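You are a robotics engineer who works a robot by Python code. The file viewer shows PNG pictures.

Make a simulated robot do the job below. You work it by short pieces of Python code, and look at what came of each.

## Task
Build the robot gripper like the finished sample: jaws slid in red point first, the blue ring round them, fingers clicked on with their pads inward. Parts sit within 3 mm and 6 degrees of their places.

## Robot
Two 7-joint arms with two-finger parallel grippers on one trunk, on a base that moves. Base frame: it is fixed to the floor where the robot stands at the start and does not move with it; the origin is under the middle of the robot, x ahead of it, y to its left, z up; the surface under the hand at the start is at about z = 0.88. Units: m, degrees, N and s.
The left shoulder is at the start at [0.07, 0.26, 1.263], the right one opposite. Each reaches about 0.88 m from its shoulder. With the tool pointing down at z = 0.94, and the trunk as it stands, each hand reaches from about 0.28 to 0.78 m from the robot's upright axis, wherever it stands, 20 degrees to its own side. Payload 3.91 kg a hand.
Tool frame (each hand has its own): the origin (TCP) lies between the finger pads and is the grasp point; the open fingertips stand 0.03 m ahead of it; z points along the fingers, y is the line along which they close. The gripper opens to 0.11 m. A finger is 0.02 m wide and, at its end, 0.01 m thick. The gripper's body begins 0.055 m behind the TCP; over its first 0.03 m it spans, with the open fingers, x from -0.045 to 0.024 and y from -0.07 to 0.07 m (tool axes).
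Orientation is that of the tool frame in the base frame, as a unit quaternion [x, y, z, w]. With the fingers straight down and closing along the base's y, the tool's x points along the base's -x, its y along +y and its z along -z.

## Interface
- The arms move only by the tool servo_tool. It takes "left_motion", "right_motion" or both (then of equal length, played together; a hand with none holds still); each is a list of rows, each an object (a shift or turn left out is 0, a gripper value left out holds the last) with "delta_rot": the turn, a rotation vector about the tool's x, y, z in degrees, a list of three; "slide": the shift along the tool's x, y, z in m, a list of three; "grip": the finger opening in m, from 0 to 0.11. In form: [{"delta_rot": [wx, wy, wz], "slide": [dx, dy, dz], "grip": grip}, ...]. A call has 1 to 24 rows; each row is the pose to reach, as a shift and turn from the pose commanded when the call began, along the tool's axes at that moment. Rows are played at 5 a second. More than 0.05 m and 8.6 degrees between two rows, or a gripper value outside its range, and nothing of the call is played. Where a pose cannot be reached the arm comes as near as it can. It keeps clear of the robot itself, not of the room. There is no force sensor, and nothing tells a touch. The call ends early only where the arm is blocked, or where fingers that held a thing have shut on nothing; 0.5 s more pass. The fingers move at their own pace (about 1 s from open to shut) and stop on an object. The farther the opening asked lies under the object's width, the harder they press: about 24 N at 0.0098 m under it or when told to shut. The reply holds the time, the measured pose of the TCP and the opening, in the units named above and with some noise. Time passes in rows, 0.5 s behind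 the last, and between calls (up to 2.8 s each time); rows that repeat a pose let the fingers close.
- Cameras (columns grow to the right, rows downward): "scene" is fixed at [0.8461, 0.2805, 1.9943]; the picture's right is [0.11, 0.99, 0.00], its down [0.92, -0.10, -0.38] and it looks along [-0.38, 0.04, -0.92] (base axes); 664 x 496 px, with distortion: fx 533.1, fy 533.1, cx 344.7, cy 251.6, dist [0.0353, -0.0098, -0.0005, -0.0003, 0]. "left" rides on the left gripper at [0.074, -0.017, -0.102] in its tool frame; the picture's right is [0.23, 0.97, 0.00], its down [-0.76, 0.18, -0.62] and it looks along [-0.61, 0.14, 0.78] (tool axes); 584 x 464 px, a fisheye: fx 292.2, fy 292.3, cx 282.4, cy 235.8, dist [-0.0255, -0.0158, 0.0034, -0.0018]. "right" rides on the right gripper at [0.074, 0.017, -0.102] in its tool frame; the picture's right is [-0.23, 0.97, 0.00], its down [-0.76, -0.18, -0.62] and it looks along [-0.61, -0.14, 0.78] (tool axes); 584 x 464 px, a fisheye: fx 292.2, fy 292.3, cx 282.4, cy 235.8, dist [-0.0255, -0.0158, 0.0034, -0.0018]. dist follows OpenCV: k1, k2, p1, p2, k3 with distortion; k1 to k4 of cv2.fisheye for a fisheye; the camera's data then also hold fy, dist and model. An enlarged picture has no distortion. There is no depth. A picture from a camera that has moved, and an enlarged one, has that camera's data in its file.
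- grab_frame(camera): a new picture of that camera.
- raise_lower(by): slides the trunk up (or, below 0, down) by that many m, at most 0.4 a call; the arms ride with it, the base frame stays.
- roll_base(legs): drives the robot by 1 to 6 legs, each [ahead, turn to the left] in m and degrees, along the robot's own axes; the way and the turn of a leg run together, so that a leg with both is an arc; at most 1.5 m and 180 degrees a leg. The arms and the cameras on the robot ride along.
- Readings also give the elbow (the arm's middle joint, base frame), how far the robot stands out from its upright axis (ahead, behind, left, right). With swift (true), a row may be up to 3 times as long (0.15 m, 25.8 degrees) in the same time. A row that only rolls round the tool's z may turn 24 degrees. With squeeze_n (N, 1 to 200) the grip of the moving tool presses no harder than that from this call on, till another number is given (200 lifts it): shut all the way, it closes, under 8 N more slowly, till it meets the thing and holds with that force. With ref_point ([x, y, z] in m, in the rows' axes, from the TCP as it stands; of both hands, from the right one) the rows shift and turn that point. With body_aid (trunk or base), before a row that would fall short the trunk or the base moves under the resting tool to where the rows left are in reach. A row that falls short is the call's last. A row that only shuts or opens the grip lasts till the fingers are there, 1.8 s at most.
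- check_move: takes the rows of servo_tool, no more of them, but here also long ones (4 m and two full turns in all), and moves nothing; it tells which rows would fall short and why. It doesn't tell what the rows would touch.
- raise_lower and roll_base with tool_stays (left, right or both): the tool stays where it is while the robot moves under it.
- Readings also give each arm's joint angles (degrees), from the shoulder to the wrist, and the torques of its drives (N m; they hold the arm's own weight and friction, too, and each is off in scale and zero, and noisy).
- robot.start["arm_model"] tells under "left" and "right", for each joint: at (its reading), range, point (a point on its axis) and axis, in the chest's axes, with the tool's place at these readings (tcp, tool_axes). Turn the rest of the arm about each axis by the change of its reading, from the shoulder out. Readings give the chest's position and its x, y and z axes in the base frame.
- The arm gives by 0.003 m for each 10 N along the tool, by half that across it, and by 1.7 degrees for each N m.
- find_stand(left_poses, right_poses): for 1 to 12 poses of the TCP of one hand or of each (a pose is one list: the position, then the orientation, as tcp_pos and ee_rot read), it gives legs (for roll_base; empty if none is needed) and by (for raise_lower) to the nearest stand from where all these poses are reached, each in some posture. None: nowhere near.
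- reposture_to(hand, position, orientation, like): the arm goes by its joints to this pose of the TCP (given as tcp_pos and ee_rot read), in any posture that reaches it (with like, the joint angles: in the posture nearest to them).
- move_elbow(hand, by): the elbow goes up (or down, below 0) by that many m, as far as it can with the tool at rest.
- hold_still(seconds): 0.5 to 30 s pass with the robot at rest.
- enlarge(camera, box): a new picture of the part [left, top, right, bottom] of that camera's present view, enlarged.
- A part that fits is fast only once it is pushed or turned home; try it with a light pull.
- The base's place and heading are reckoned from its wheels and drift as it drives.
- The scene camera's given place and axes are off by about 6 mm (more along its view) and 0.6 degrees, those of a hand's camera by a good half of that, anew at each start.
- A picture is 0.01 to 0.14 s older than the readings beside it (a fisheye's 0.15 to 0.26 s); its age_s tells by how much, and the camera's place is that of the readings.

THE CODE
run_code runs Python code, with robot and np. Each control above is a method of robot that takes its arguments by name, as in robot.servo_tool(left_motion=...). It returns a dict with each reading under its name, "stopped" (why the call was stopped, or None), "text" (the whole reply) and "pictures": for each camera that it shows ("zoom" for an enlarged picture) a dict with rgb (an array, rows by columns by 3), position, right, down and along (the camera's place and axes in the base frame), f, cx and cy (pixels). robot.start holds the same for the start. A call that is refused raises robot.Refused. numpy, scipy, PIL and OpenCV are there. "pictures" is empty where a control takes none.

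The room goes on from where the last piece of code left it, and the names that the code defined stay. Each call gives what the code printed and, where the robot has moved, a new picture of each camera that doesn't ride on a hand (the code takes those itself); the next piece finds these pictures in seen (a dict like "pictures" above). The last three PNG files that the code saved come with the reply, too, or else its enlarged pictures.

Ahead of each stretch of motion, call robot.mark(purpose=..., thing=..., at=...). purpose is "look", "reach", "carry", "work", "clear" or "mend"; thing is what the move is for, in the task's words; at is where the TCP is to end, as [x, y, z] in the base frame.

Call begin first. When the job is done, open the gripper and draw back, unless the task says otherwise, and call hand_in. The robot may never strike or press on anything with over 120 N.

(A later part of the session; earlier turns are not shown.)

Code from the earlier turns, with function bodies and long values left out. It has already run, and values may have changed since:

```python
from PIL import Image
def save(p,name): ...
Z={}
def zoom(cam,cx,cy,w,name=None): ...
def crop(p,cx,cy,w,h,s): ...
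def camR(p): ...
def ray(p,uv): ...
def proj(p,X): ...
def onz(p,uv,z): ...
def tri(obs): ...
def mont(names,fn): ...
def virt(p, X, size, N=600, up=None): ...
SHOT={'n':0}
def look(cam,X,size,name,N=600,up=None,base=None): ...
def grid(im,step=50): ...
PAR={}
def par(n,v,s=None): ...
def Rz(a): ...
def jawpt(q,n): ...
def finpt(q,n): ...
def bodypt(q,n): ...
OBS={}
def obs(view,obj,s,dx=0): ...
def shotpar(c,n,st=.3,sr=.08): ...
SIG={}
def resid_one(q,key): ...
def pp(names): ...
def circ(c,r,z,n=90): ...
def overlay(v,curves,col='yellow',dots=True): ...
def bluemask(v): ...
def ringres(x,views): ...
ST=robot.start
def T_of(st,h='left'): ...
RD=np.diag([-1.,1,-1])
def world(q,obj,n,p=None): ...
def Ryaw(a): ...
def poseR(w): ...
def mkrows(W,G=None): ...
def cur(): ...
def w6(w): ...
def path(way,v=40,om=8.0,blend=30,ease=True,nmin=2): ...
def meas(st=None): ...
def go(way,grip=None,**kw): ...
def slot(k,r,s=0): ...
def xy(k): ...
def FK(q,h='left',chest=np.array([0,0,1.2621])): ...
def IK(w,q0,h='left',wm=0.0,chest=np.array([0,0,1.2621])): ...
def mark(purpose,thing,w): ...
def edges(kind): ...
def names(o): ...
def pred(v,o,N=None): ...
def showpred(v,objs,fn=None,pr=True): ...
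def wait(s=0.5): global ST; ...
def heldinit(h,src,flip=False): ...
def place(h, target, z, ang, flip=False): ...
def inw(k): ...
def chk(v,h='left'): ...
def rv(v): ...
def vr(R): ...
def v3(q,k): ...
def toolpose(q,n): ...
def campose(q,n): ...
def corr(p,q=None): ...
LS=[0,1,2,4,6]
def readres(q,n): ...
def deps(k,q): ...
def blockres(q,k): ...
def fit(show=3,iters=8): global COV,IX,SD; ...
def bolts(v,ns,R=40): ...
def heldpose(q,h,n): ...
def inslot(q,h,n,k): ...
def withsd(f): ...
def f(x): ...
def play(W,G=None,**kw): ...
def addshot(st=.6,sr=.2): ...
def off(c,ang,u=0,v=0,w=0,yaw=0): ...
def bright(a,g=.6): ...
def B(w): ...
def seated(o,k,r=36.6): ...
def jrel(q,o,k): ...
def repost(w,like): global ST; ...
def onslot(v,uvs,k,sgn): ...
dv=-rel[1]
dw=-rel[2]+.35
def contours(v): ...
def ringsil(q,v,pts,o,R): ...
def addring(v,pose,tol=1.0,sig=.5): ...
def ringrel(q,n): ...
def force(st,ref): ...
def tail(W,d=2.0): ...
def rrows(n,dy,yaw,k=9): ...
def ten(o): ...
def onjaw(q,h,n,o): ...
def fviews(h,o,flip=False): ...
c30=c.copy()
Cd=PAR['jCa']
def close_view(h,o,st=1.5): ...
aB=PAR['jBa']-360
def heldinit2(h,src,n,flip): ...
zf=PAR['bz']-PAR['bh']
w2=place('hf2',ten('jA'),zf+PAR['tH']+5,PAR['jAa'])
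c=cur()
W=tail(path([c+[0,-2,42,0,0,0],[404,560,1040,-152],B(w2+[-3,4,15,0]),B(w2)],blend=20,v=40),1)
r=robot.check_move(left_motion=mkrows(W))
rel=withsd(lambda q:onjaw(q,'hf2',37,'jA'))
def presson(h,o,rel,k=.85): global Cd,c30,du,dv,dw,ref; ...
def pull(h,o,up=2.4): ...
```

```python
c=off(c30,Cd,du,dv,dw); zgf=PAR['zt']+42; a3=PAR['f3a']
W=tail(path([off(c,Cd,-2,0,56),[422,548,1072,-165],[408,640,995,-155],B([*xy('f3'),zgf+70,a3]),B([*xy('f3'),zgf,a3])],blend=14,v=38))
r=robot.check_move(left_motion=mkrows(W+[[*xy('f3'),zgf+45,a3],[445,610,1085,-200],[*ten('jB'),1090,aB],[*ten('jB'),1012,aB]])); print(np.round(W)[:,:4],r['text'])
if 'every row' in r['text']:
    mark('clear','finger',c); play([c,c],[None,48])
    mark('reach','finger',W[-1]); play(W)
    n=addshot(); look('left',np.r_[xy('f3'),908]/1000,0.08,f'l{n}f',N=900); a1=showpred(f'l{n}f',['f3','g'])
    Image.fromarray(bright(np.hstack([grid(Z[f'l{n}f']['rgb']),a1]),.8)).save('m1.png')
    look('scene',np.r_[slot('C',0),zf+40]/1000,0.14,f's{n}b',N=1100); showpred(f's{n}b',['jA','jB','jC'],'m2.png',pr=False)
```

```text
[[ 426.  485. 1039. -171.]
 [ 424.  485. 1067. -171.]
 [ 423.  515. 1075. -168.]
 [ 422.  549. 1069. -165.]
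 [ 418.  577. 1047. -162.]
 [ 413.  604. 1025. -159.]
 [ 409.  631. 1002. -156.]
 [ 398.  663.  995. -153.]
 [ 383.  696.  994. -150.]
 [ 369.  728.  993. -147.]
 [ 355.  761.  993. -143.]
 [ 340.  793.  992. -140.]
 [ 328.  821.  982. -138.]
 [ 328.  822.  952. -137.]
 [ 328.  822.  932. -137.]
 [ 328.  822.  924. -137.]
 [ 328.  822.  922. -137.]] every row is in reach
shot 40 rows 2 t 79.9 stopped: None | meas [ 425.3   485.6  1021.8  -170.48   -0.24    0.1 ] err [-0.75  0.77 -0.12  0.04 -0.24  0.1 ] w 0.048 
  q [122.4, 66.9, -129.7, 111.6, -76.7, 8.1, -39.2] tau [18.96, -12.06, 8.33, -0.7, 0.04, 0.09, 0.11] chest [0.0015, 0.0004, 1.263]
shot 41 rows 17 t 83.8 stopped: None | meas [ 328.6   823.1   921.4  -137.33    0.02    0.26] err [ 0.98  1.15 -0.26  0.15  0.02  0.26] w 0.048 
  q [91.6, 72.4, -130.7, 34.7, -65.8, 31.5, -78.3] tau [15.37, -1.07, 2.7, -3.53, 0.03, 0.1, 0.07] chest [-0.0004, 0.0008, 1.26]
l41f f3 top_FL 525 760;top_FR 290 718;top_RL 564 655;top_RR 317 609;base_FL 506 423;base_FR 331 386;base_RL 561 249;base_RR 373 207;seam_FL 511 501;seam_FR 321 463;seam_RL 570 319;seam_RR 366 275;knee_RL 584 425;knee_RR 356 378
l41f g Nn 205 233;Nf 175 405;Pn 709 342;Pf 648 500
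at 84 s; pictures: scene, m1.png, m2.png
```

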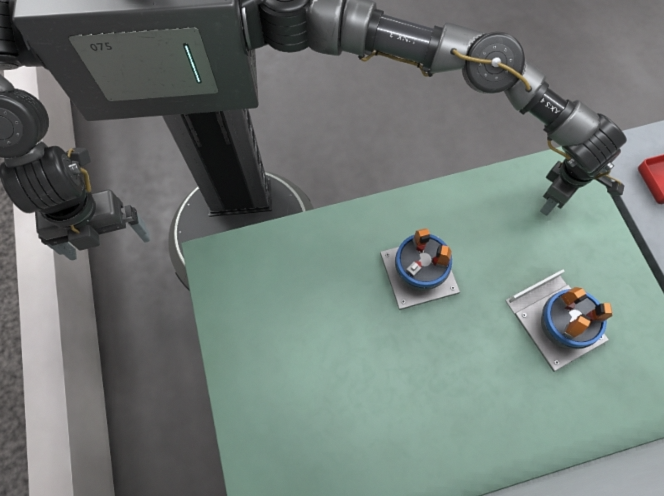

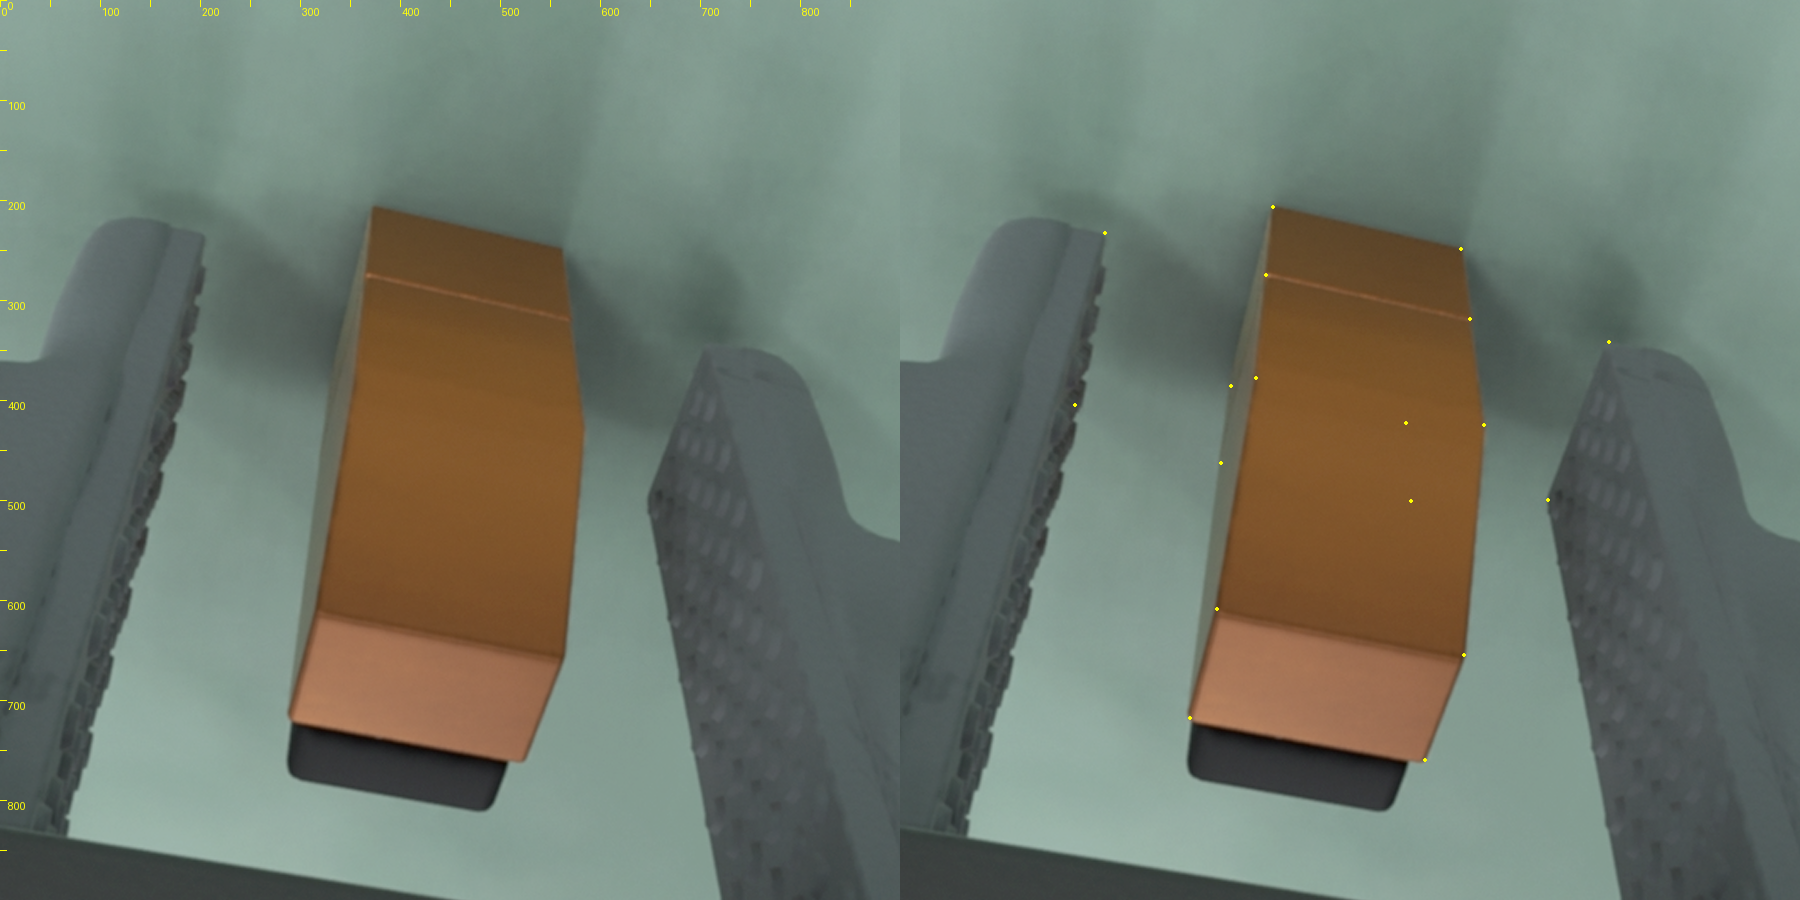

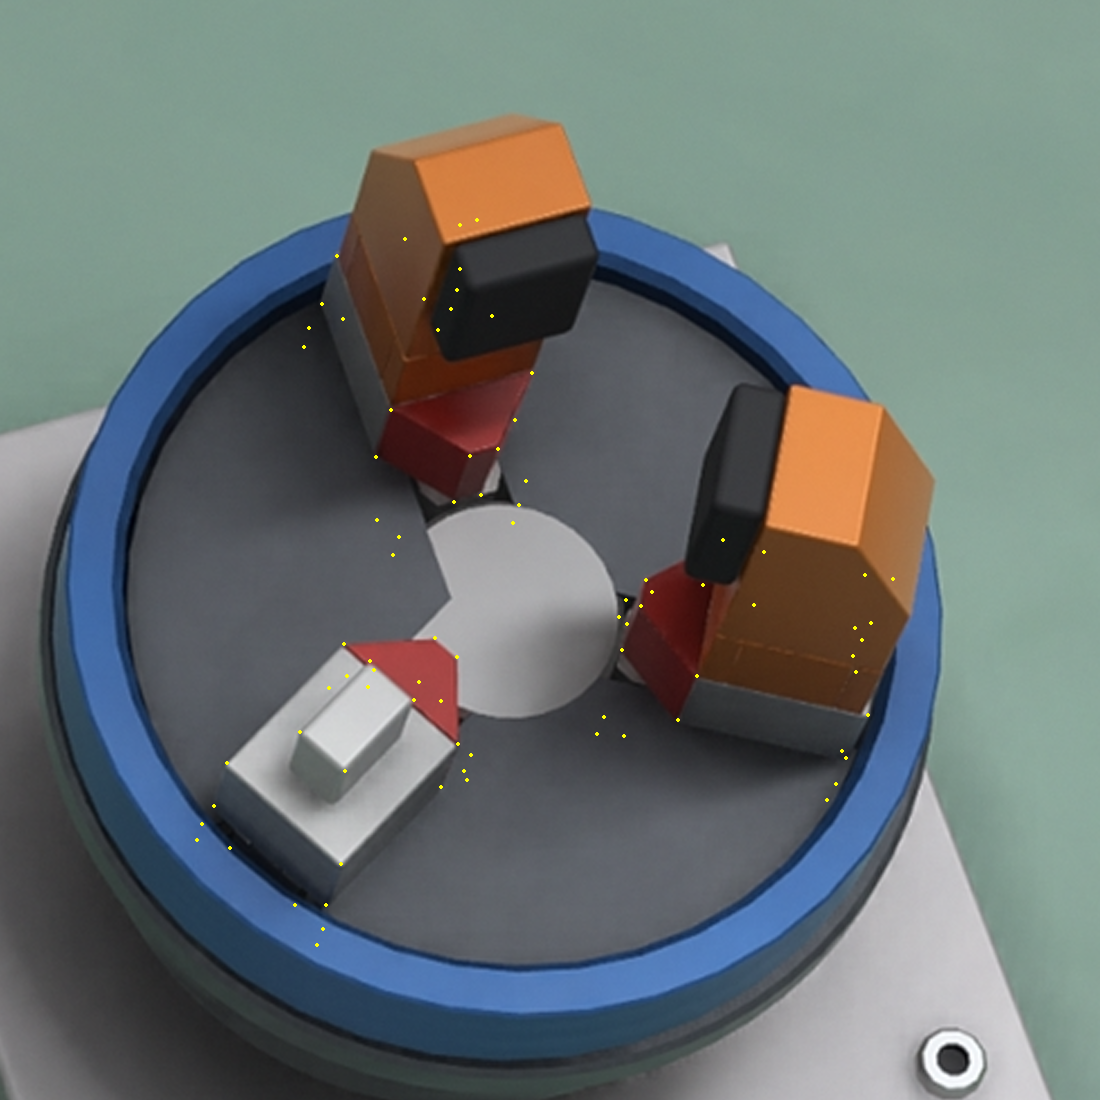

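```python
obs('l41f','f3','base_RR 373 206;base_RL 562 249;seam_RR 365 274;seam_RL 571 320;top_RR 317 611;top_RL 564 658;top_FL 524 763;top_FR 288 719'); SIG['l41f']=2
fit(1)
play([cur()],[0]); n=addshot(); heldinit2('hf3','f3',41,False)
zf=PAR['bz']-PAR['bh']
w2=place('hf3',ten('jB'),zf+PAR['tH']+5,PAR['jBa']-360); c=cur(); print(w2)
W=tail(path([c+[3,-5,42,0,0,0],[455,600,1086,-200],B(w2+[0,0,55,0]),B(w2)],blend=16,v=40),1)
r=robot.check_move(left_motion=mkrows(W)); print(np.round(W)[:,:4],r['text'])
if 'every row' in r['text'] and 0.018<ST['left_width']<0.021:
    mark('carry','finger',w2); play(W); fviews('hf3','jB')
```

```text
('l41f', 'f3') rms 1.0 mean [-0.  0.] []
shot 42 rows 1 t 85.2 stopped: None | meas [ 328.8   823.1   921.9  -137.33    0.02    0.26] err [1.18 1.15 0.24 0.15 0.02 0.26] w 0.0197 
  q [91.7, 72.3, -130.7, 34.7, -65.9, 31.6, -78.4] tau [15.53, -1.39, 2.93, -3.51, 0.0, 0.08, 0.09] chest [-0.0003, 0.0009, 1.2602]
hf3 [  0.0951   0.3539 -41.2417]
[ 484.2873  463.6218 1038.4179 -230.4409]
[[ 329.  820.  937. -137.]
 [ 334.  811.  966. -139.]
 [ 350.  783.  983. -147.]
 [ 366.  756.  998. -155.]
 [ 382.  728. 1014. -163.]
 [ 397.  701. 1029. -171.]
 [ 413.  673. 1045. -179.]
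 [ 429.  646. 1060. -187.]
 [ 445.  618. 1076. -195.]
 [ 457.  588. 1087. -203.]
 [ 465.  553. 1089. -211.]
 [ 473.  517. 1090. -219.]
 [ 480.  482. 1092. -226.]
 [ 484.  464. 1072. -230.]
 [ 484.  464. 1050. -230.]
 [ 484.  464. 1039. -230.]
 [ 484.  464. 1038. -230.]] every row is in reach
shot 43 rows 17 t 89.1 stopped: None | meas [ 484.    464.6  1038.7  -230.41   -0.1     0.05] err [-0.04  1.05  0.49  0.03 -0.1   0.05] w 0.0197 
  q [121.8, 56.2, -132.0, 102.1, -72.1, 13.8, -98.8] tau [22.53, -10.85, 8.18, -2.13, 0.14, 0.08, 0.06] chest [0.0004, 0.0003, 1.2635]
l43f hf3 top_FL 689 1112;top_FR 430 1066;top_RL 731 994;top_RR 461 944;base_FL 666 741;base_FR 478 702;base_RL 722 555;base_RR 523 512;seam_FL 671 826;seam_FR 467 785;seam_RL 733 629;seam_RR 516 583;knee_RL 749 742;knee_RR 504 692
l43f jA top_FL 629 976;top_FR 741 884;top_RL 755 1070;top_RR 868 985;bb_FL 627 897;bb_FR 732 809;bb_RL 746 988;bb_RR 851 906;ten_FL 693 1039;ten_FR 738 1003;ten_RL 771 1097;ten_RR 817 1062;fb_FL 586 793;fb_FR 672 718;fb_RL 735 927;fb_RR 842 841;ft_FL 585 819;ft_FR 674 742;ft_RL 739 955;ft_RR 848 868;nose_L 621 899;nose_R 643 881;noseb_L 620 824;noseb_R 640 806;nb_RL 763 935;nb_RR 822 888;fc_L 592 841;fc_R 701 747
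l43f jB top_FL 663 653;top_FR 492 617;top_RL 716 471;top_RR 536 431;bb_FL 659 589;bb_FR 500 555;bb_RL 708 417;bb_RR 541 379;ten_FL 621 667;ten_FR 550 652;ten_RL 653 554;ten_RR 579 539;fb_FL 629 597;fb_FR 501 570;fb_RL 707 376;fb_RR 539 337;ft_FL 629 620;ft_FR 498 592;ft_RL 710 394;ft_RR 537 354;nose_L 576 705;nose_R 544 699;noseb_L 578 638;noseb_R 548 632;nb_RL 671 385;nb_RR 577 364;fc_L 651 602;fc_R 488 568
l43f jC top_FL 306 799;top_FR 366 925;top_RL 129 845;top_RR 195 968;bb_FL 326 727;bb_FR 381 849;bb_RL 161 772;bb_RR 221 889;ten_FL 272 915;ten_FR 297 965;ten_RL 164 943;ten_RR 191 992;fb_FL 408 663;fb_FR 451 765;fb_RL 182 710;fb_RR 243 832;ft_FL 403 686;ft_FR 447 791;ft_RL 172 735;ft_RR 234 859;nose_L 401 833;nose_R 412 858;noseb_L 414 760;noseb_R 424 784;nb_RL 186 764;nb_RR 220 831;fc_L 375 680;fc_R 431 808
s43f hf3 top_FL 456 34;top_FR 608 166;top_RL 377 114;top_RR 529 247;base_FL 388 231;base_FR 533 357;base_RL 247 374;base_RR 392 502;seam_FL 407 176;seam_FR 554 304;seam_RL 264 321;seam_RR 411 450;knee_RL 286 253;knee_RR 436 384
s43f jB top_FL 364 295;top_FR 506 420;top_RL 217 444;top_RR 360 569;bb_FL 345 350;bb_FR 485 473;bb_RL 200 497;bb_RR 341 621;ten_FL 395 316;ten_FR 451 365;ten_RL 309 404;ten_RR 365 453;fb_FL 394 349;fb_FR 514 454;fb_RL 180 540;fb_RR 329 672;ft_FL 401 328;ft_FR 522 433;ft_RL 186 519;ft_RR 337 652;nose_L 478 287;nose_R 505 311;noseb_L 457 342;noseb_R 485 366;nb_RL 221 549;nb_RR 302 621;fc_L 368 335;fc_R 517 465
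[ 0.22 -0.27 18.16  0.08  0.01 -0.01]
at 89 s; pictures: scene, m1.png, m2.png, m3.png
```

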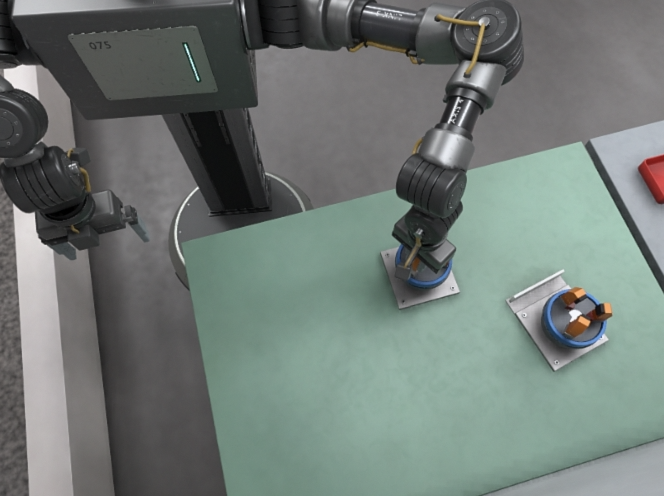

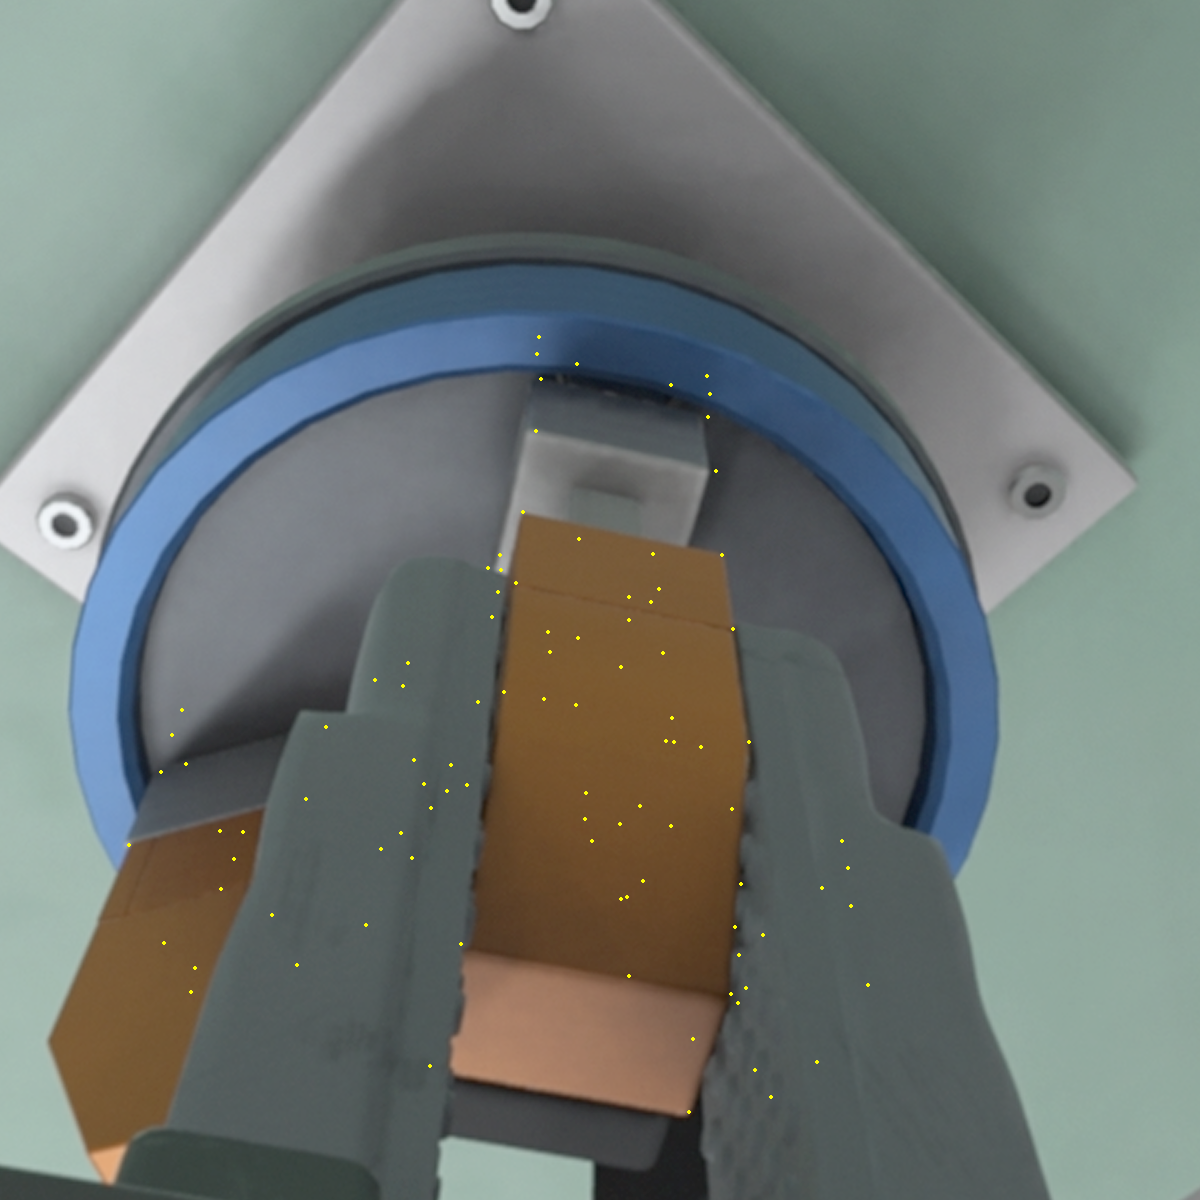

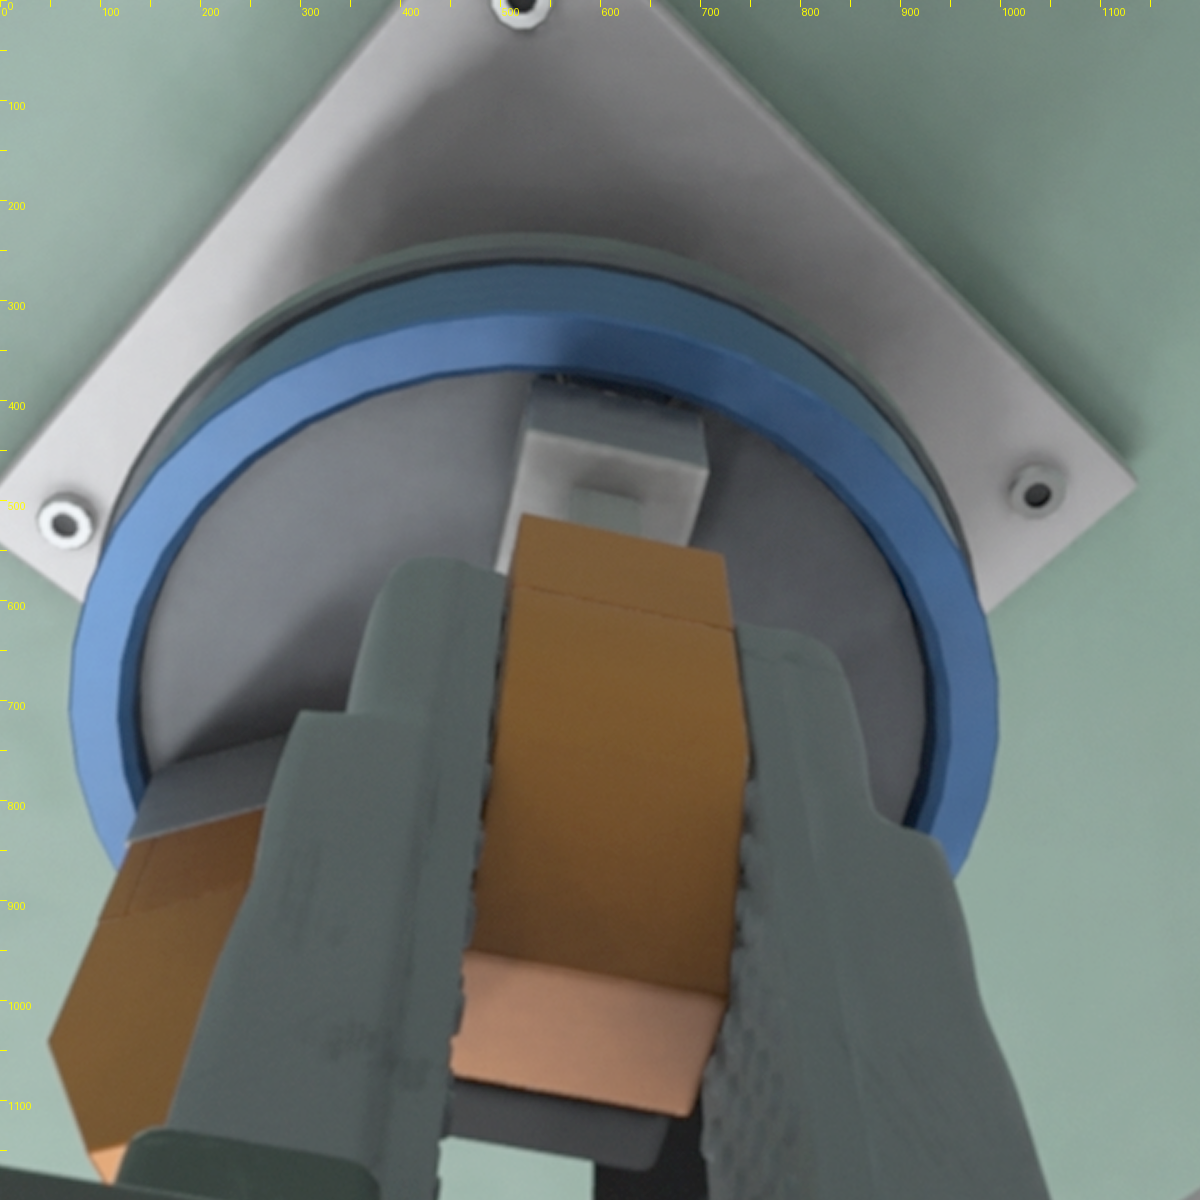

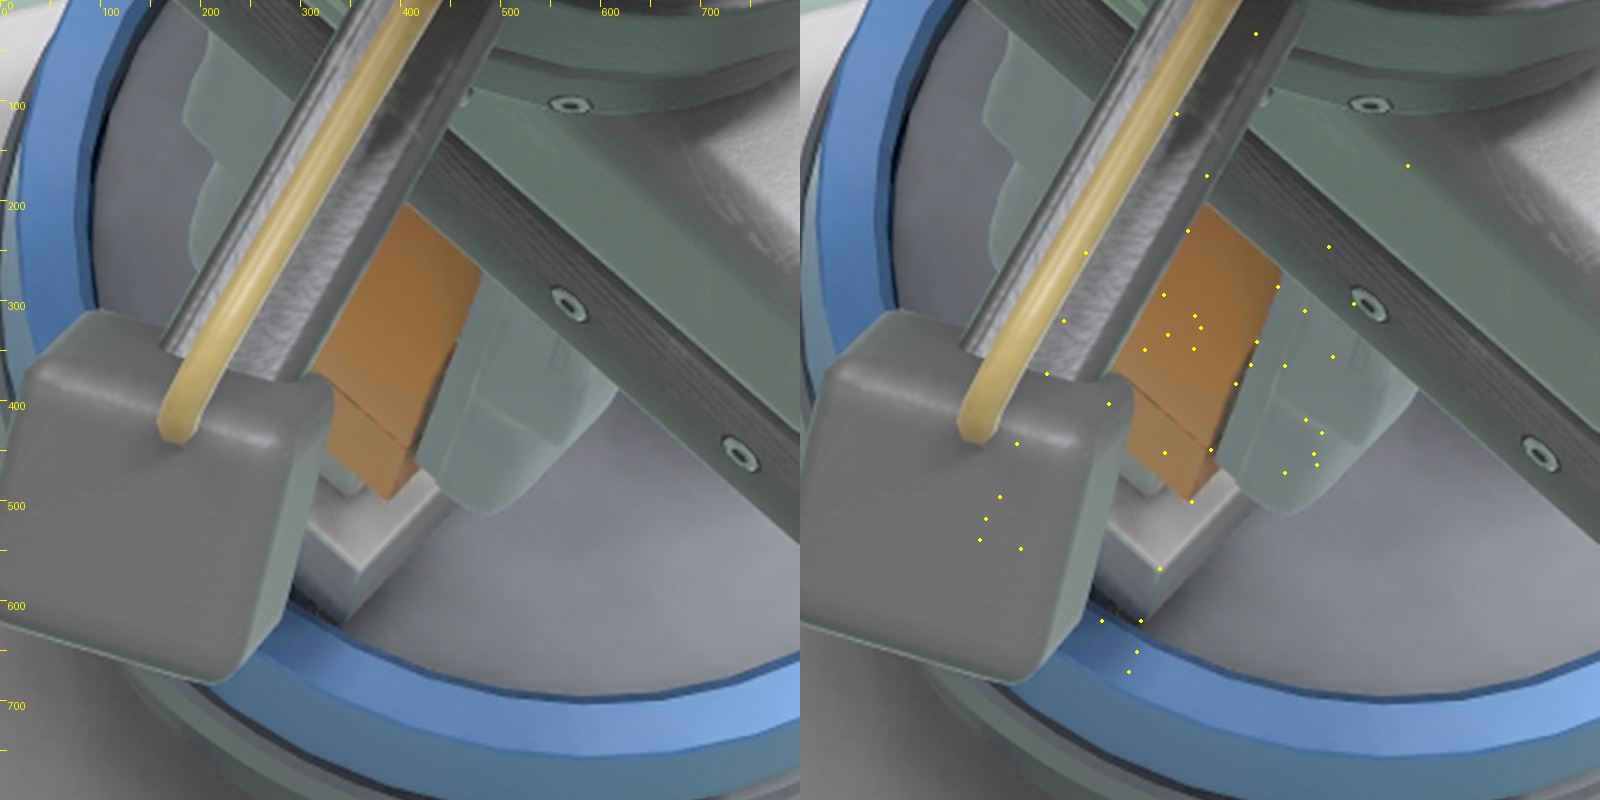

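```python
obs('l43f','hf3','base_RR 523 513;base_RL 723 555;seam_RR 515 584;seam_RL 734 629;top_RL 729 999;top_FL 687 1117')
obs('l43f','jB','top_RR 528 431;top_RL 709 469;bb_RR 533 379;bb_RL 701 416'); bolts('l43f',['p1','p4'],28)
obs('s43f','hf3','base_RR 388 501;seam_RR 407 449'); obs('s43f','jB','top_RR 359 570;bb_RR 340 622'); SIG['l43f']=SIG['s43f']=2
fit(5); rel=withsd(lambda q:onjaw(q,'hf3',43,'jB')); pp(['hf3'+a for a in 'xyzapr']); print(v3(PAR,'left43_t'),v3(PAR,'left43_r'))
ok=all(np.abs(resid_one(PAR,k)).max()<5 for k in list(OBS)[-5:])
if ok and np.abs(rel[:2]).max()<1.3 and np.abs(rel[3:]).max()<1.3 and 16<rel[2]<19.5: presson('hf3','jB',rel)
```

```text
l43f p1 pred [1045.  497.] found [1037.4  496. ] [ 24  21 384]
l43f p4 pred [ 68. 526.] found [ 63.9 525.4] [ 23  21 365]
('l43f', 'hf3') rms 1.0 mean [-0.4 -0.2] []
('l43f', 'jB') rms 1.3 mean [0.9 0.5] []
('l43f', 'pt') rms 1.1 mean [ 0.2 -0.2] []
('s43f', 'hf3') rms 1.7 mean [-0.9 -1.4] []
('s43f', 'jB') rms 1.2 mean [ 1.2 -0.4] []
rel (inward,left,up,roll,pitch,yaw) [-0.15  0.26 18.66  0.27  0.4   0.04] +- [0.25 0.15 0.58 0.23 0.37 0.38]
hf3x=-0.15±0.22; hf3y=-0.12±0.13; hf3z=-40.74±0.44; hf3a=0.08±0.34; hf3p=0.37±0.37; hf3r=0.07±0.21
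[-0.1758 -0.0328  0.4096] [-0.1515  0.1418 -0.0167]
shot 44 rows 9 t 91.1 stopped: None | meas [ 483.5   462.9  1020.6  -230.57    0.21   -0.1 ] err [-0.69 -0.82  9.05 -0.13  0.21 -0.1 ] w 0.02 
  q [119.0, 56.1, -131.9, 101.7, -70.2, 11.8, -98.6] tau [12.32, -8.83, 3.88, 0.3, 0.65, 0.53, 0.13] chest [-0.0024, -0.0004, 1.2622]
force [ -0.1  -2.7 -21.8]
l44g hf3 top_FR 285 970;top_RL 638 888;top_RR 320 829;base_FL 566 585;base_FR 342 539;base_RL 633 365;base_RR 395 313;seam_FL 571 686;seam_FR 329 638;seam_RL 645 454;seam_RR 386 399;knee_RL 663 590;knee_RR 372 530
l44g jB top_FL 554 584;top_FR 333 539;top_RL 624 354;top_RR 387 302;bb_FL 550 494;bb_FR 345 451;bb_RL 614 276;bb_RR 396 228;ten_FL 498 611;ten_FR 406 592;ten_RL 539 469;ten_RR 443 449;fb_FL 514 497;fb_FR 350 463;fb_RL 614 218;fb_RR 396 168;ft_FL 514 529;ft_FR 346 494;ft_RL 618 243;ft_RR 393 192;nose_L 443 649;nose_R 401 641;noseb_L 447 556;noseb_R 408 548;nb_RL 567 231;nb_RR 445 204;fc_L 541 507;fc_R 332 463
[-0.46  0.81  0.74 -0.12  0.27 -0.04]
at 91 s; pictures: scene, m1.png, m2.png
```

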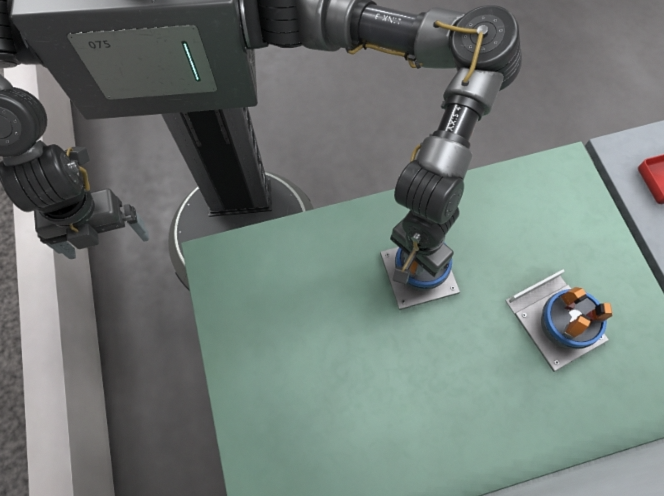

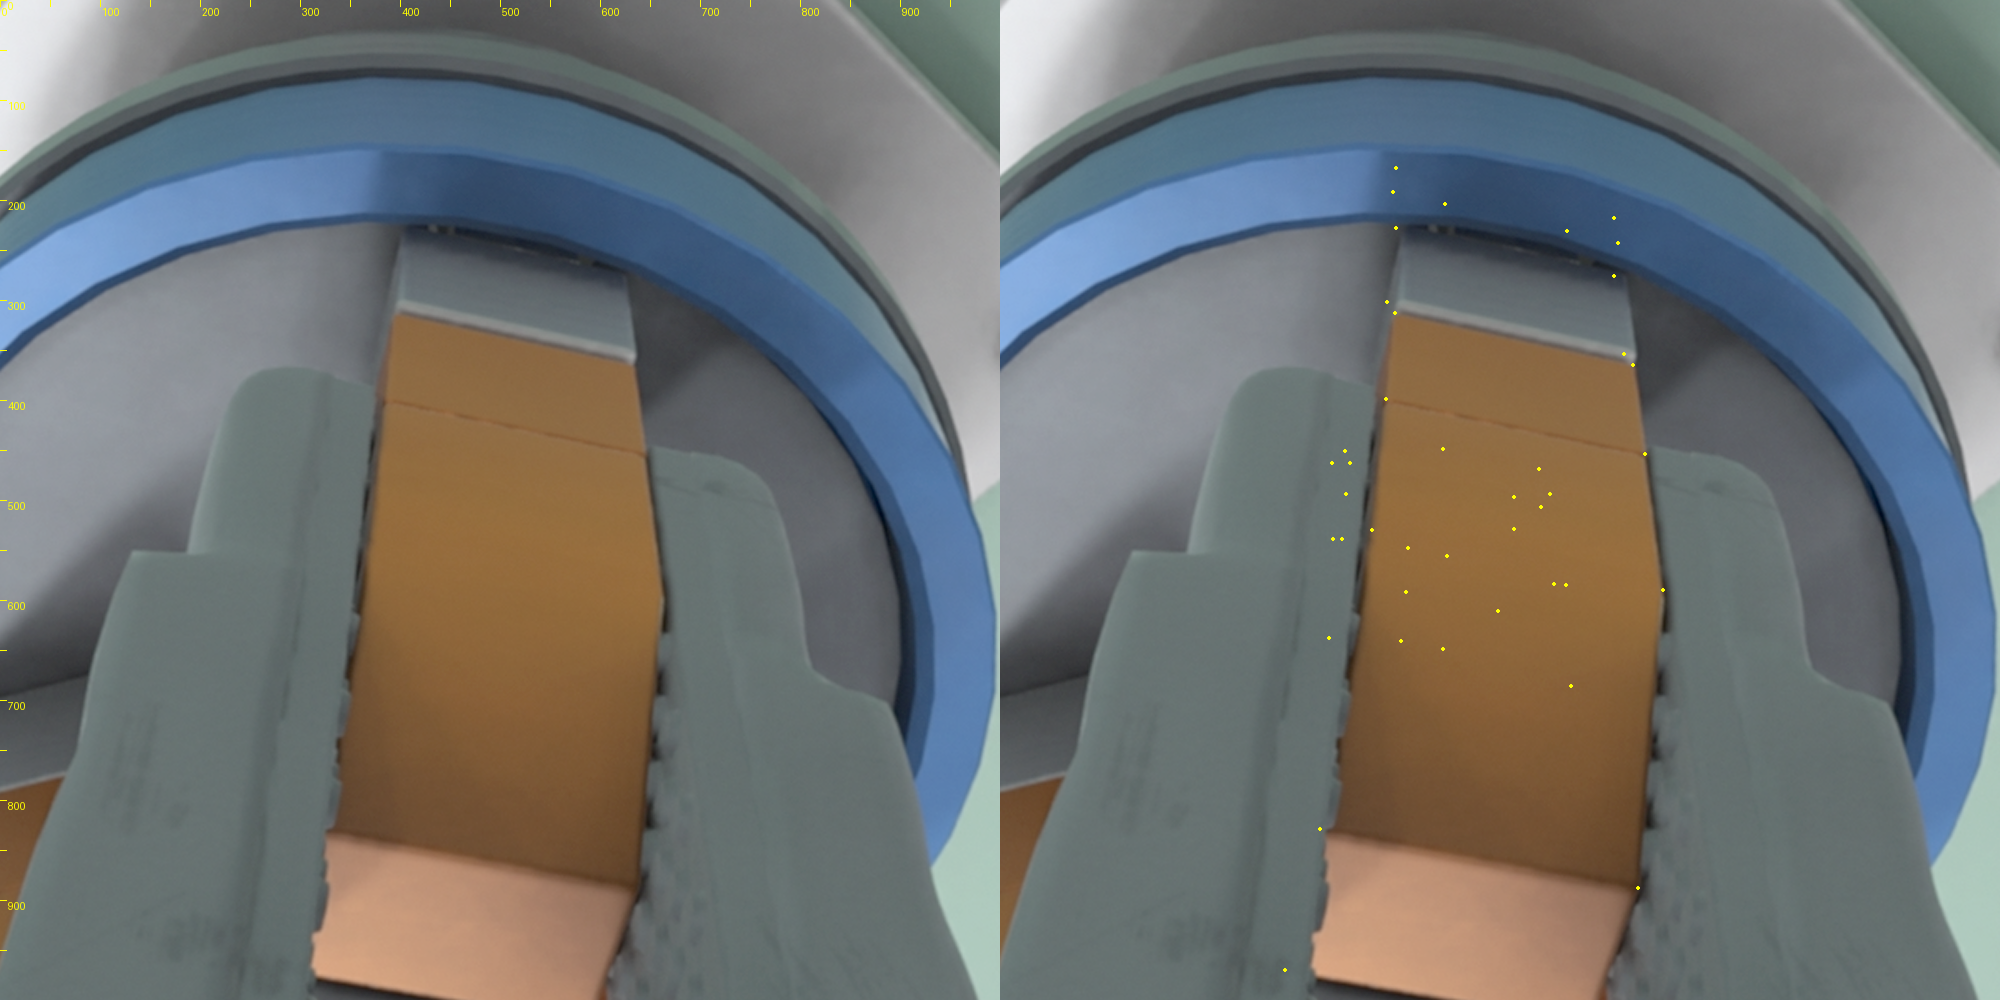

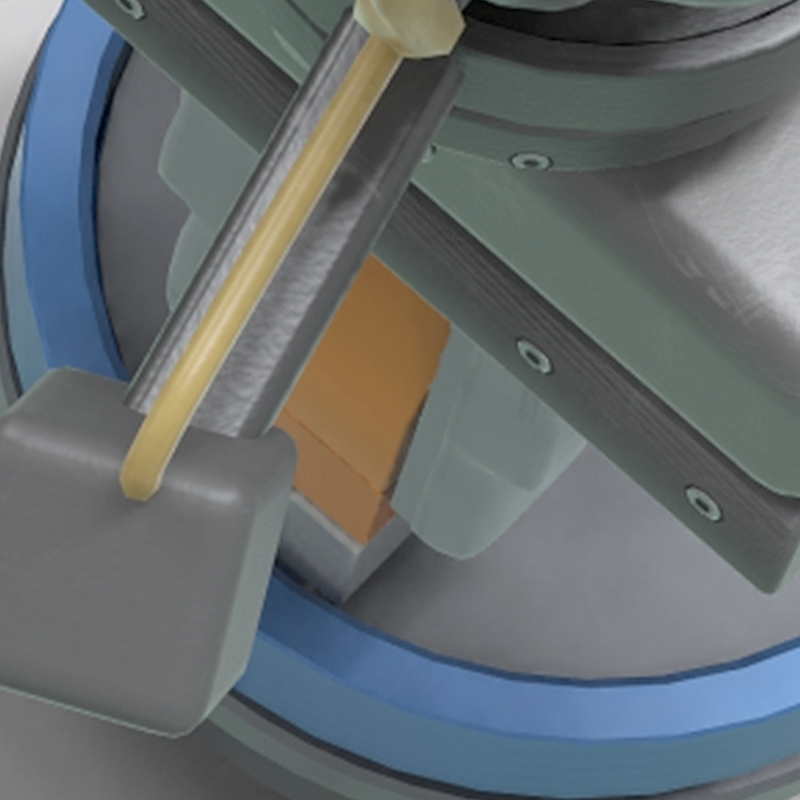

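```python
pull('hf3','jB',3.0)
```

```text
shot 45 rows 3 t 92.0 stopped: None | meas [ 484.4   463.8  1020.3  -230.57    0.05    0.1 ] err [ 0.21  0.08 -2.25 -0.13  0.05  0.1 ] w 0.0197 
  q [119.4, 56.4, -131.7, 101.9, -70.6, 12.1, -98.7] tau [23.65, -10.45, 9.02, -1.54, 0.1, 0.03, 0.09] chest [-0.0005, 0.0008, 1.264]
force [-0.   0.1  2.6]
l45g hf3 top_FR 301 964;top_RL 655 882;top_RR 337 823;base_FL 582 579;base_FR 358 533;base_RL 649 358;base_RR 411 307;seam_FL 587 680;seam_FR 345 632;seam_RL 661 448;seam_RR 402 393;knee_RL 679 584;knee_RR 388 524
l45g jB top_FL 579 584;top_FR 357 540;top_RL 649 354;top_RR 412 303;bb_FL 573 493;bb_FR 368 451;bb_RL 637 276;bb_RR 420 228;ten_FL 524 612;ten_FR 432 594;ten_RL 565 470;ten_RR 469 450;fb_FL 535 496;fb_FR 372 463;fb_RL 636 216;fb_RR 418 167;ft_FL 536 528;ft_FR 368 494;ft_RL 640 242;ft_RR 415 192;nose_L 467 650;nose_R 425 641;noseb_L 470 556;noseb_R 431 548;nb_RL 589 231;nb_RR 467 204;fc_L 563 506;fc_R 354 463
[-0.83 -0.03  0.57  0.15  0.33 -0.02]
at 92 s; pictures: scene, m2.png, m1.png
```

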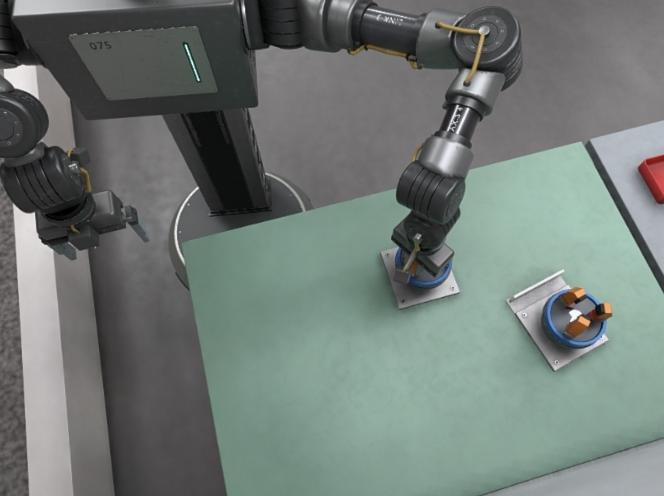

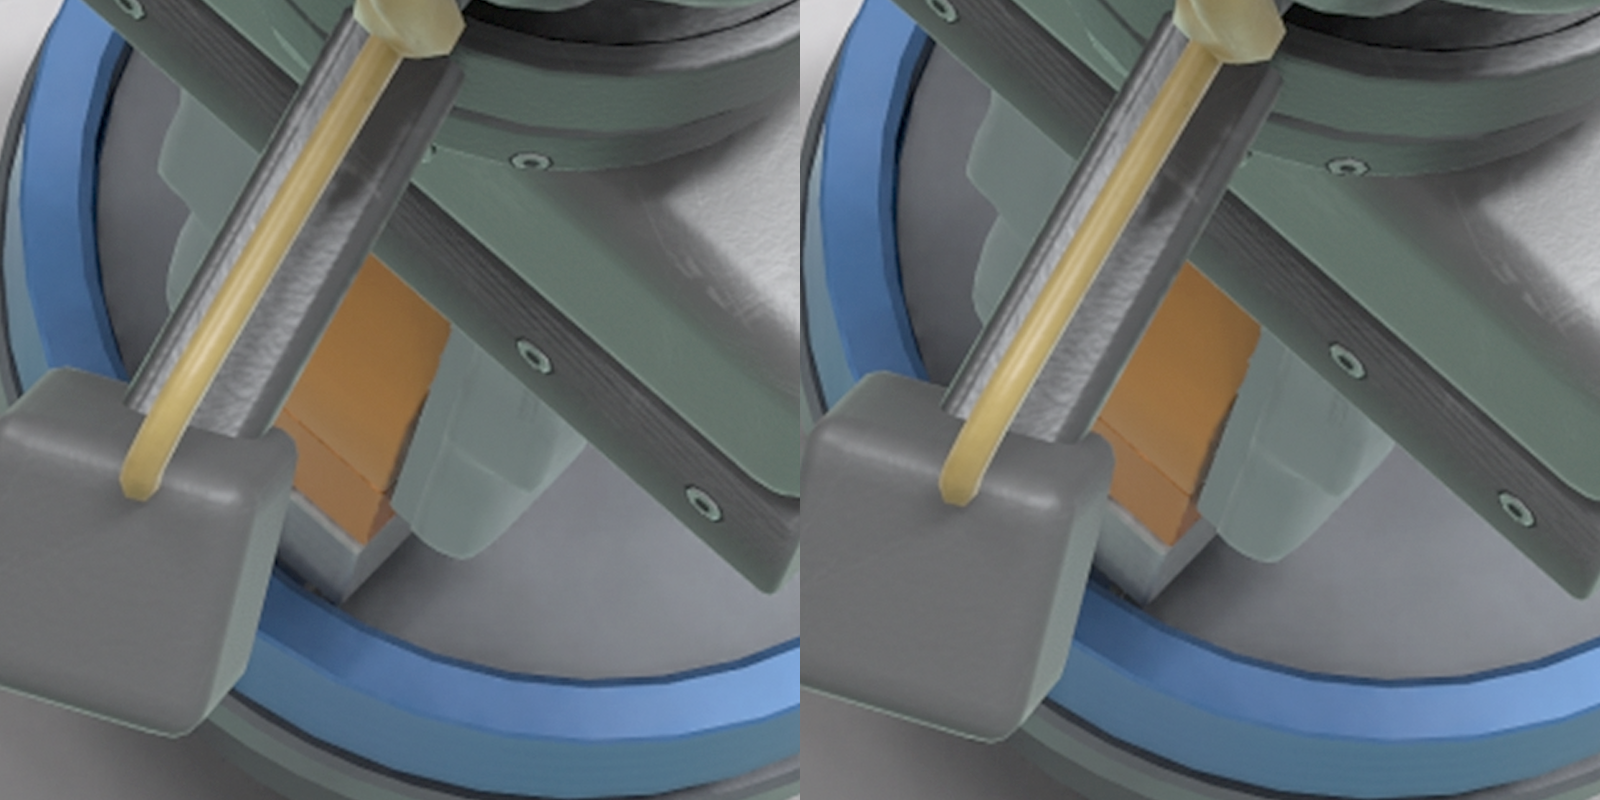

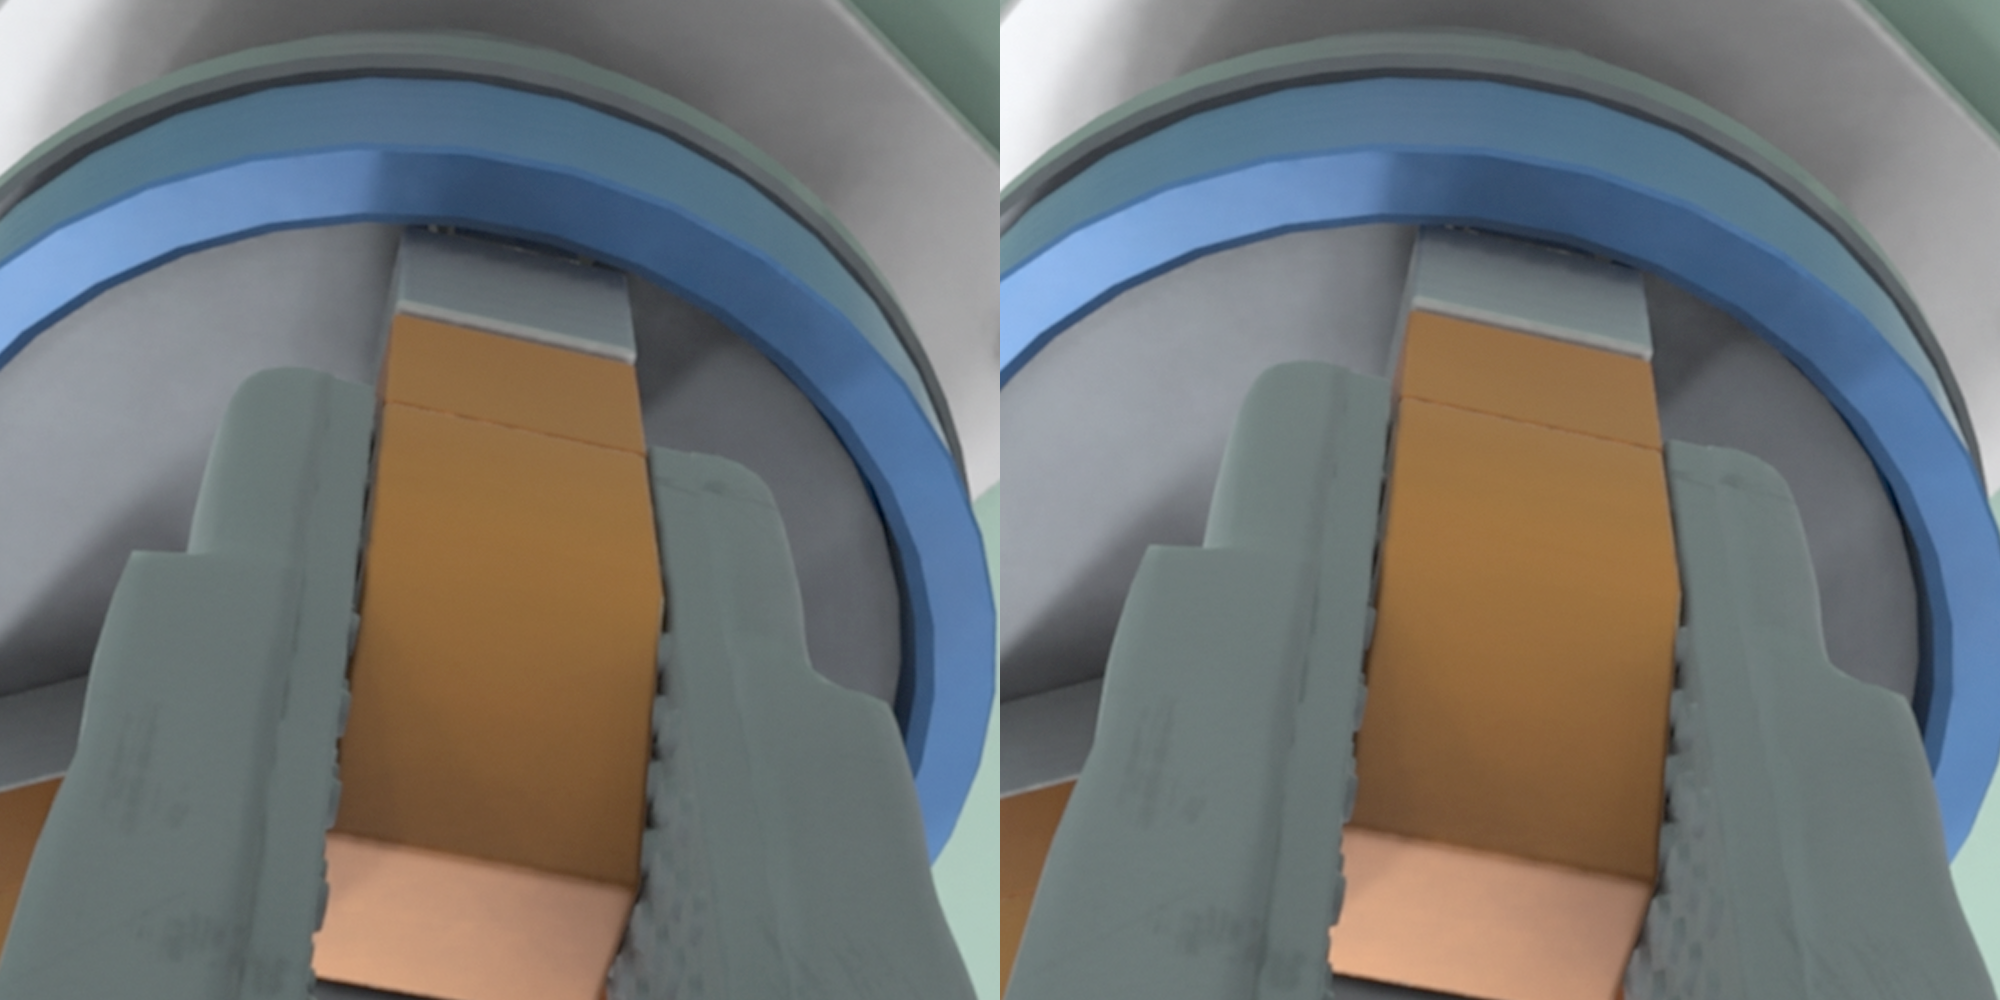

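```python
w=off(c30,Cd,du,dv,dw+4.3); mark('work','finger',w); play([w]); print('force',force(ST,ref))
close_view('hf3','jB',10); n=SHOT['n']; LS.remove(n)
look('scene',np.r_[ten('jB'),zf+40]/1000,0.08,f"s{n}f",N=800); Image.fromarray(bright(np.hstack([Z["s44f"]['rgb'],Z[f"s{n}f"]['rgb']]),.7)).save('m2.png')
Image.fromarray(np.hstack([Z["l44g"]['rgb'],Z[f"l{n}g"]['rgb']])).save('m1.png')
```

```text
shot 46 rows 1 t 92.4 stopped: None | meas [ 484.1   464.1  1020.3  -230.57   -0.1     0.05] err [-0.09  0.38 -3.55 -0.13 -0.1   0.05] w 0.0197 
  q [119.4, 56.5, -131.7, 102.1, -70.6, 12.1, -98.7] tau [26.87, -10.67, 9.82, -1.84, -0.31, 0.16, 0.03] chest [-0.0001, 0.0007, 1.2641]
force [-1.5  0.7  9.1]
l46g hf3 top_FR 302 963;top_RL 655 881;top_RR 337 822;base_FL 582 578;base_FR 358 533;base_RL 649 358;base_RR 411 306;seam_FL 588 679;seam_FR 345 631;seam_RL 661 447;seam_RR 402 392;knee_RL 679 583;knee_RR 388 524
l46g jB top_FL 579 579;top_FR 357 535;top_RL 649 349;top_RR 412 298;bb_FL 574 489;bb_FR 368 446;bb_RL 638 271;bb_RR 420 223;ten_FL 525 607;ten_FR 432 588;ten_RL 566 464;ten_RR 469 444;fb_FL 535 493;fb_FR 372 459;fb_RL 637 212;fb_RR 418 163;ft_FL 536 524;ft_FR 368 490;ft_RL 641 237;ft_RR 415 187;nose_L 468 645;nose_R 425 637;noseb_L 470 551;noseb_R 431 543;nb_RL 590 226;nb_RR 467 199;fc_L 563 502;fc_R 354 459
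[-0.44  0.06  0.63  0.16  0.41 -0.02]
at 92 s; pictures: scene, m2.png, m1.png
```

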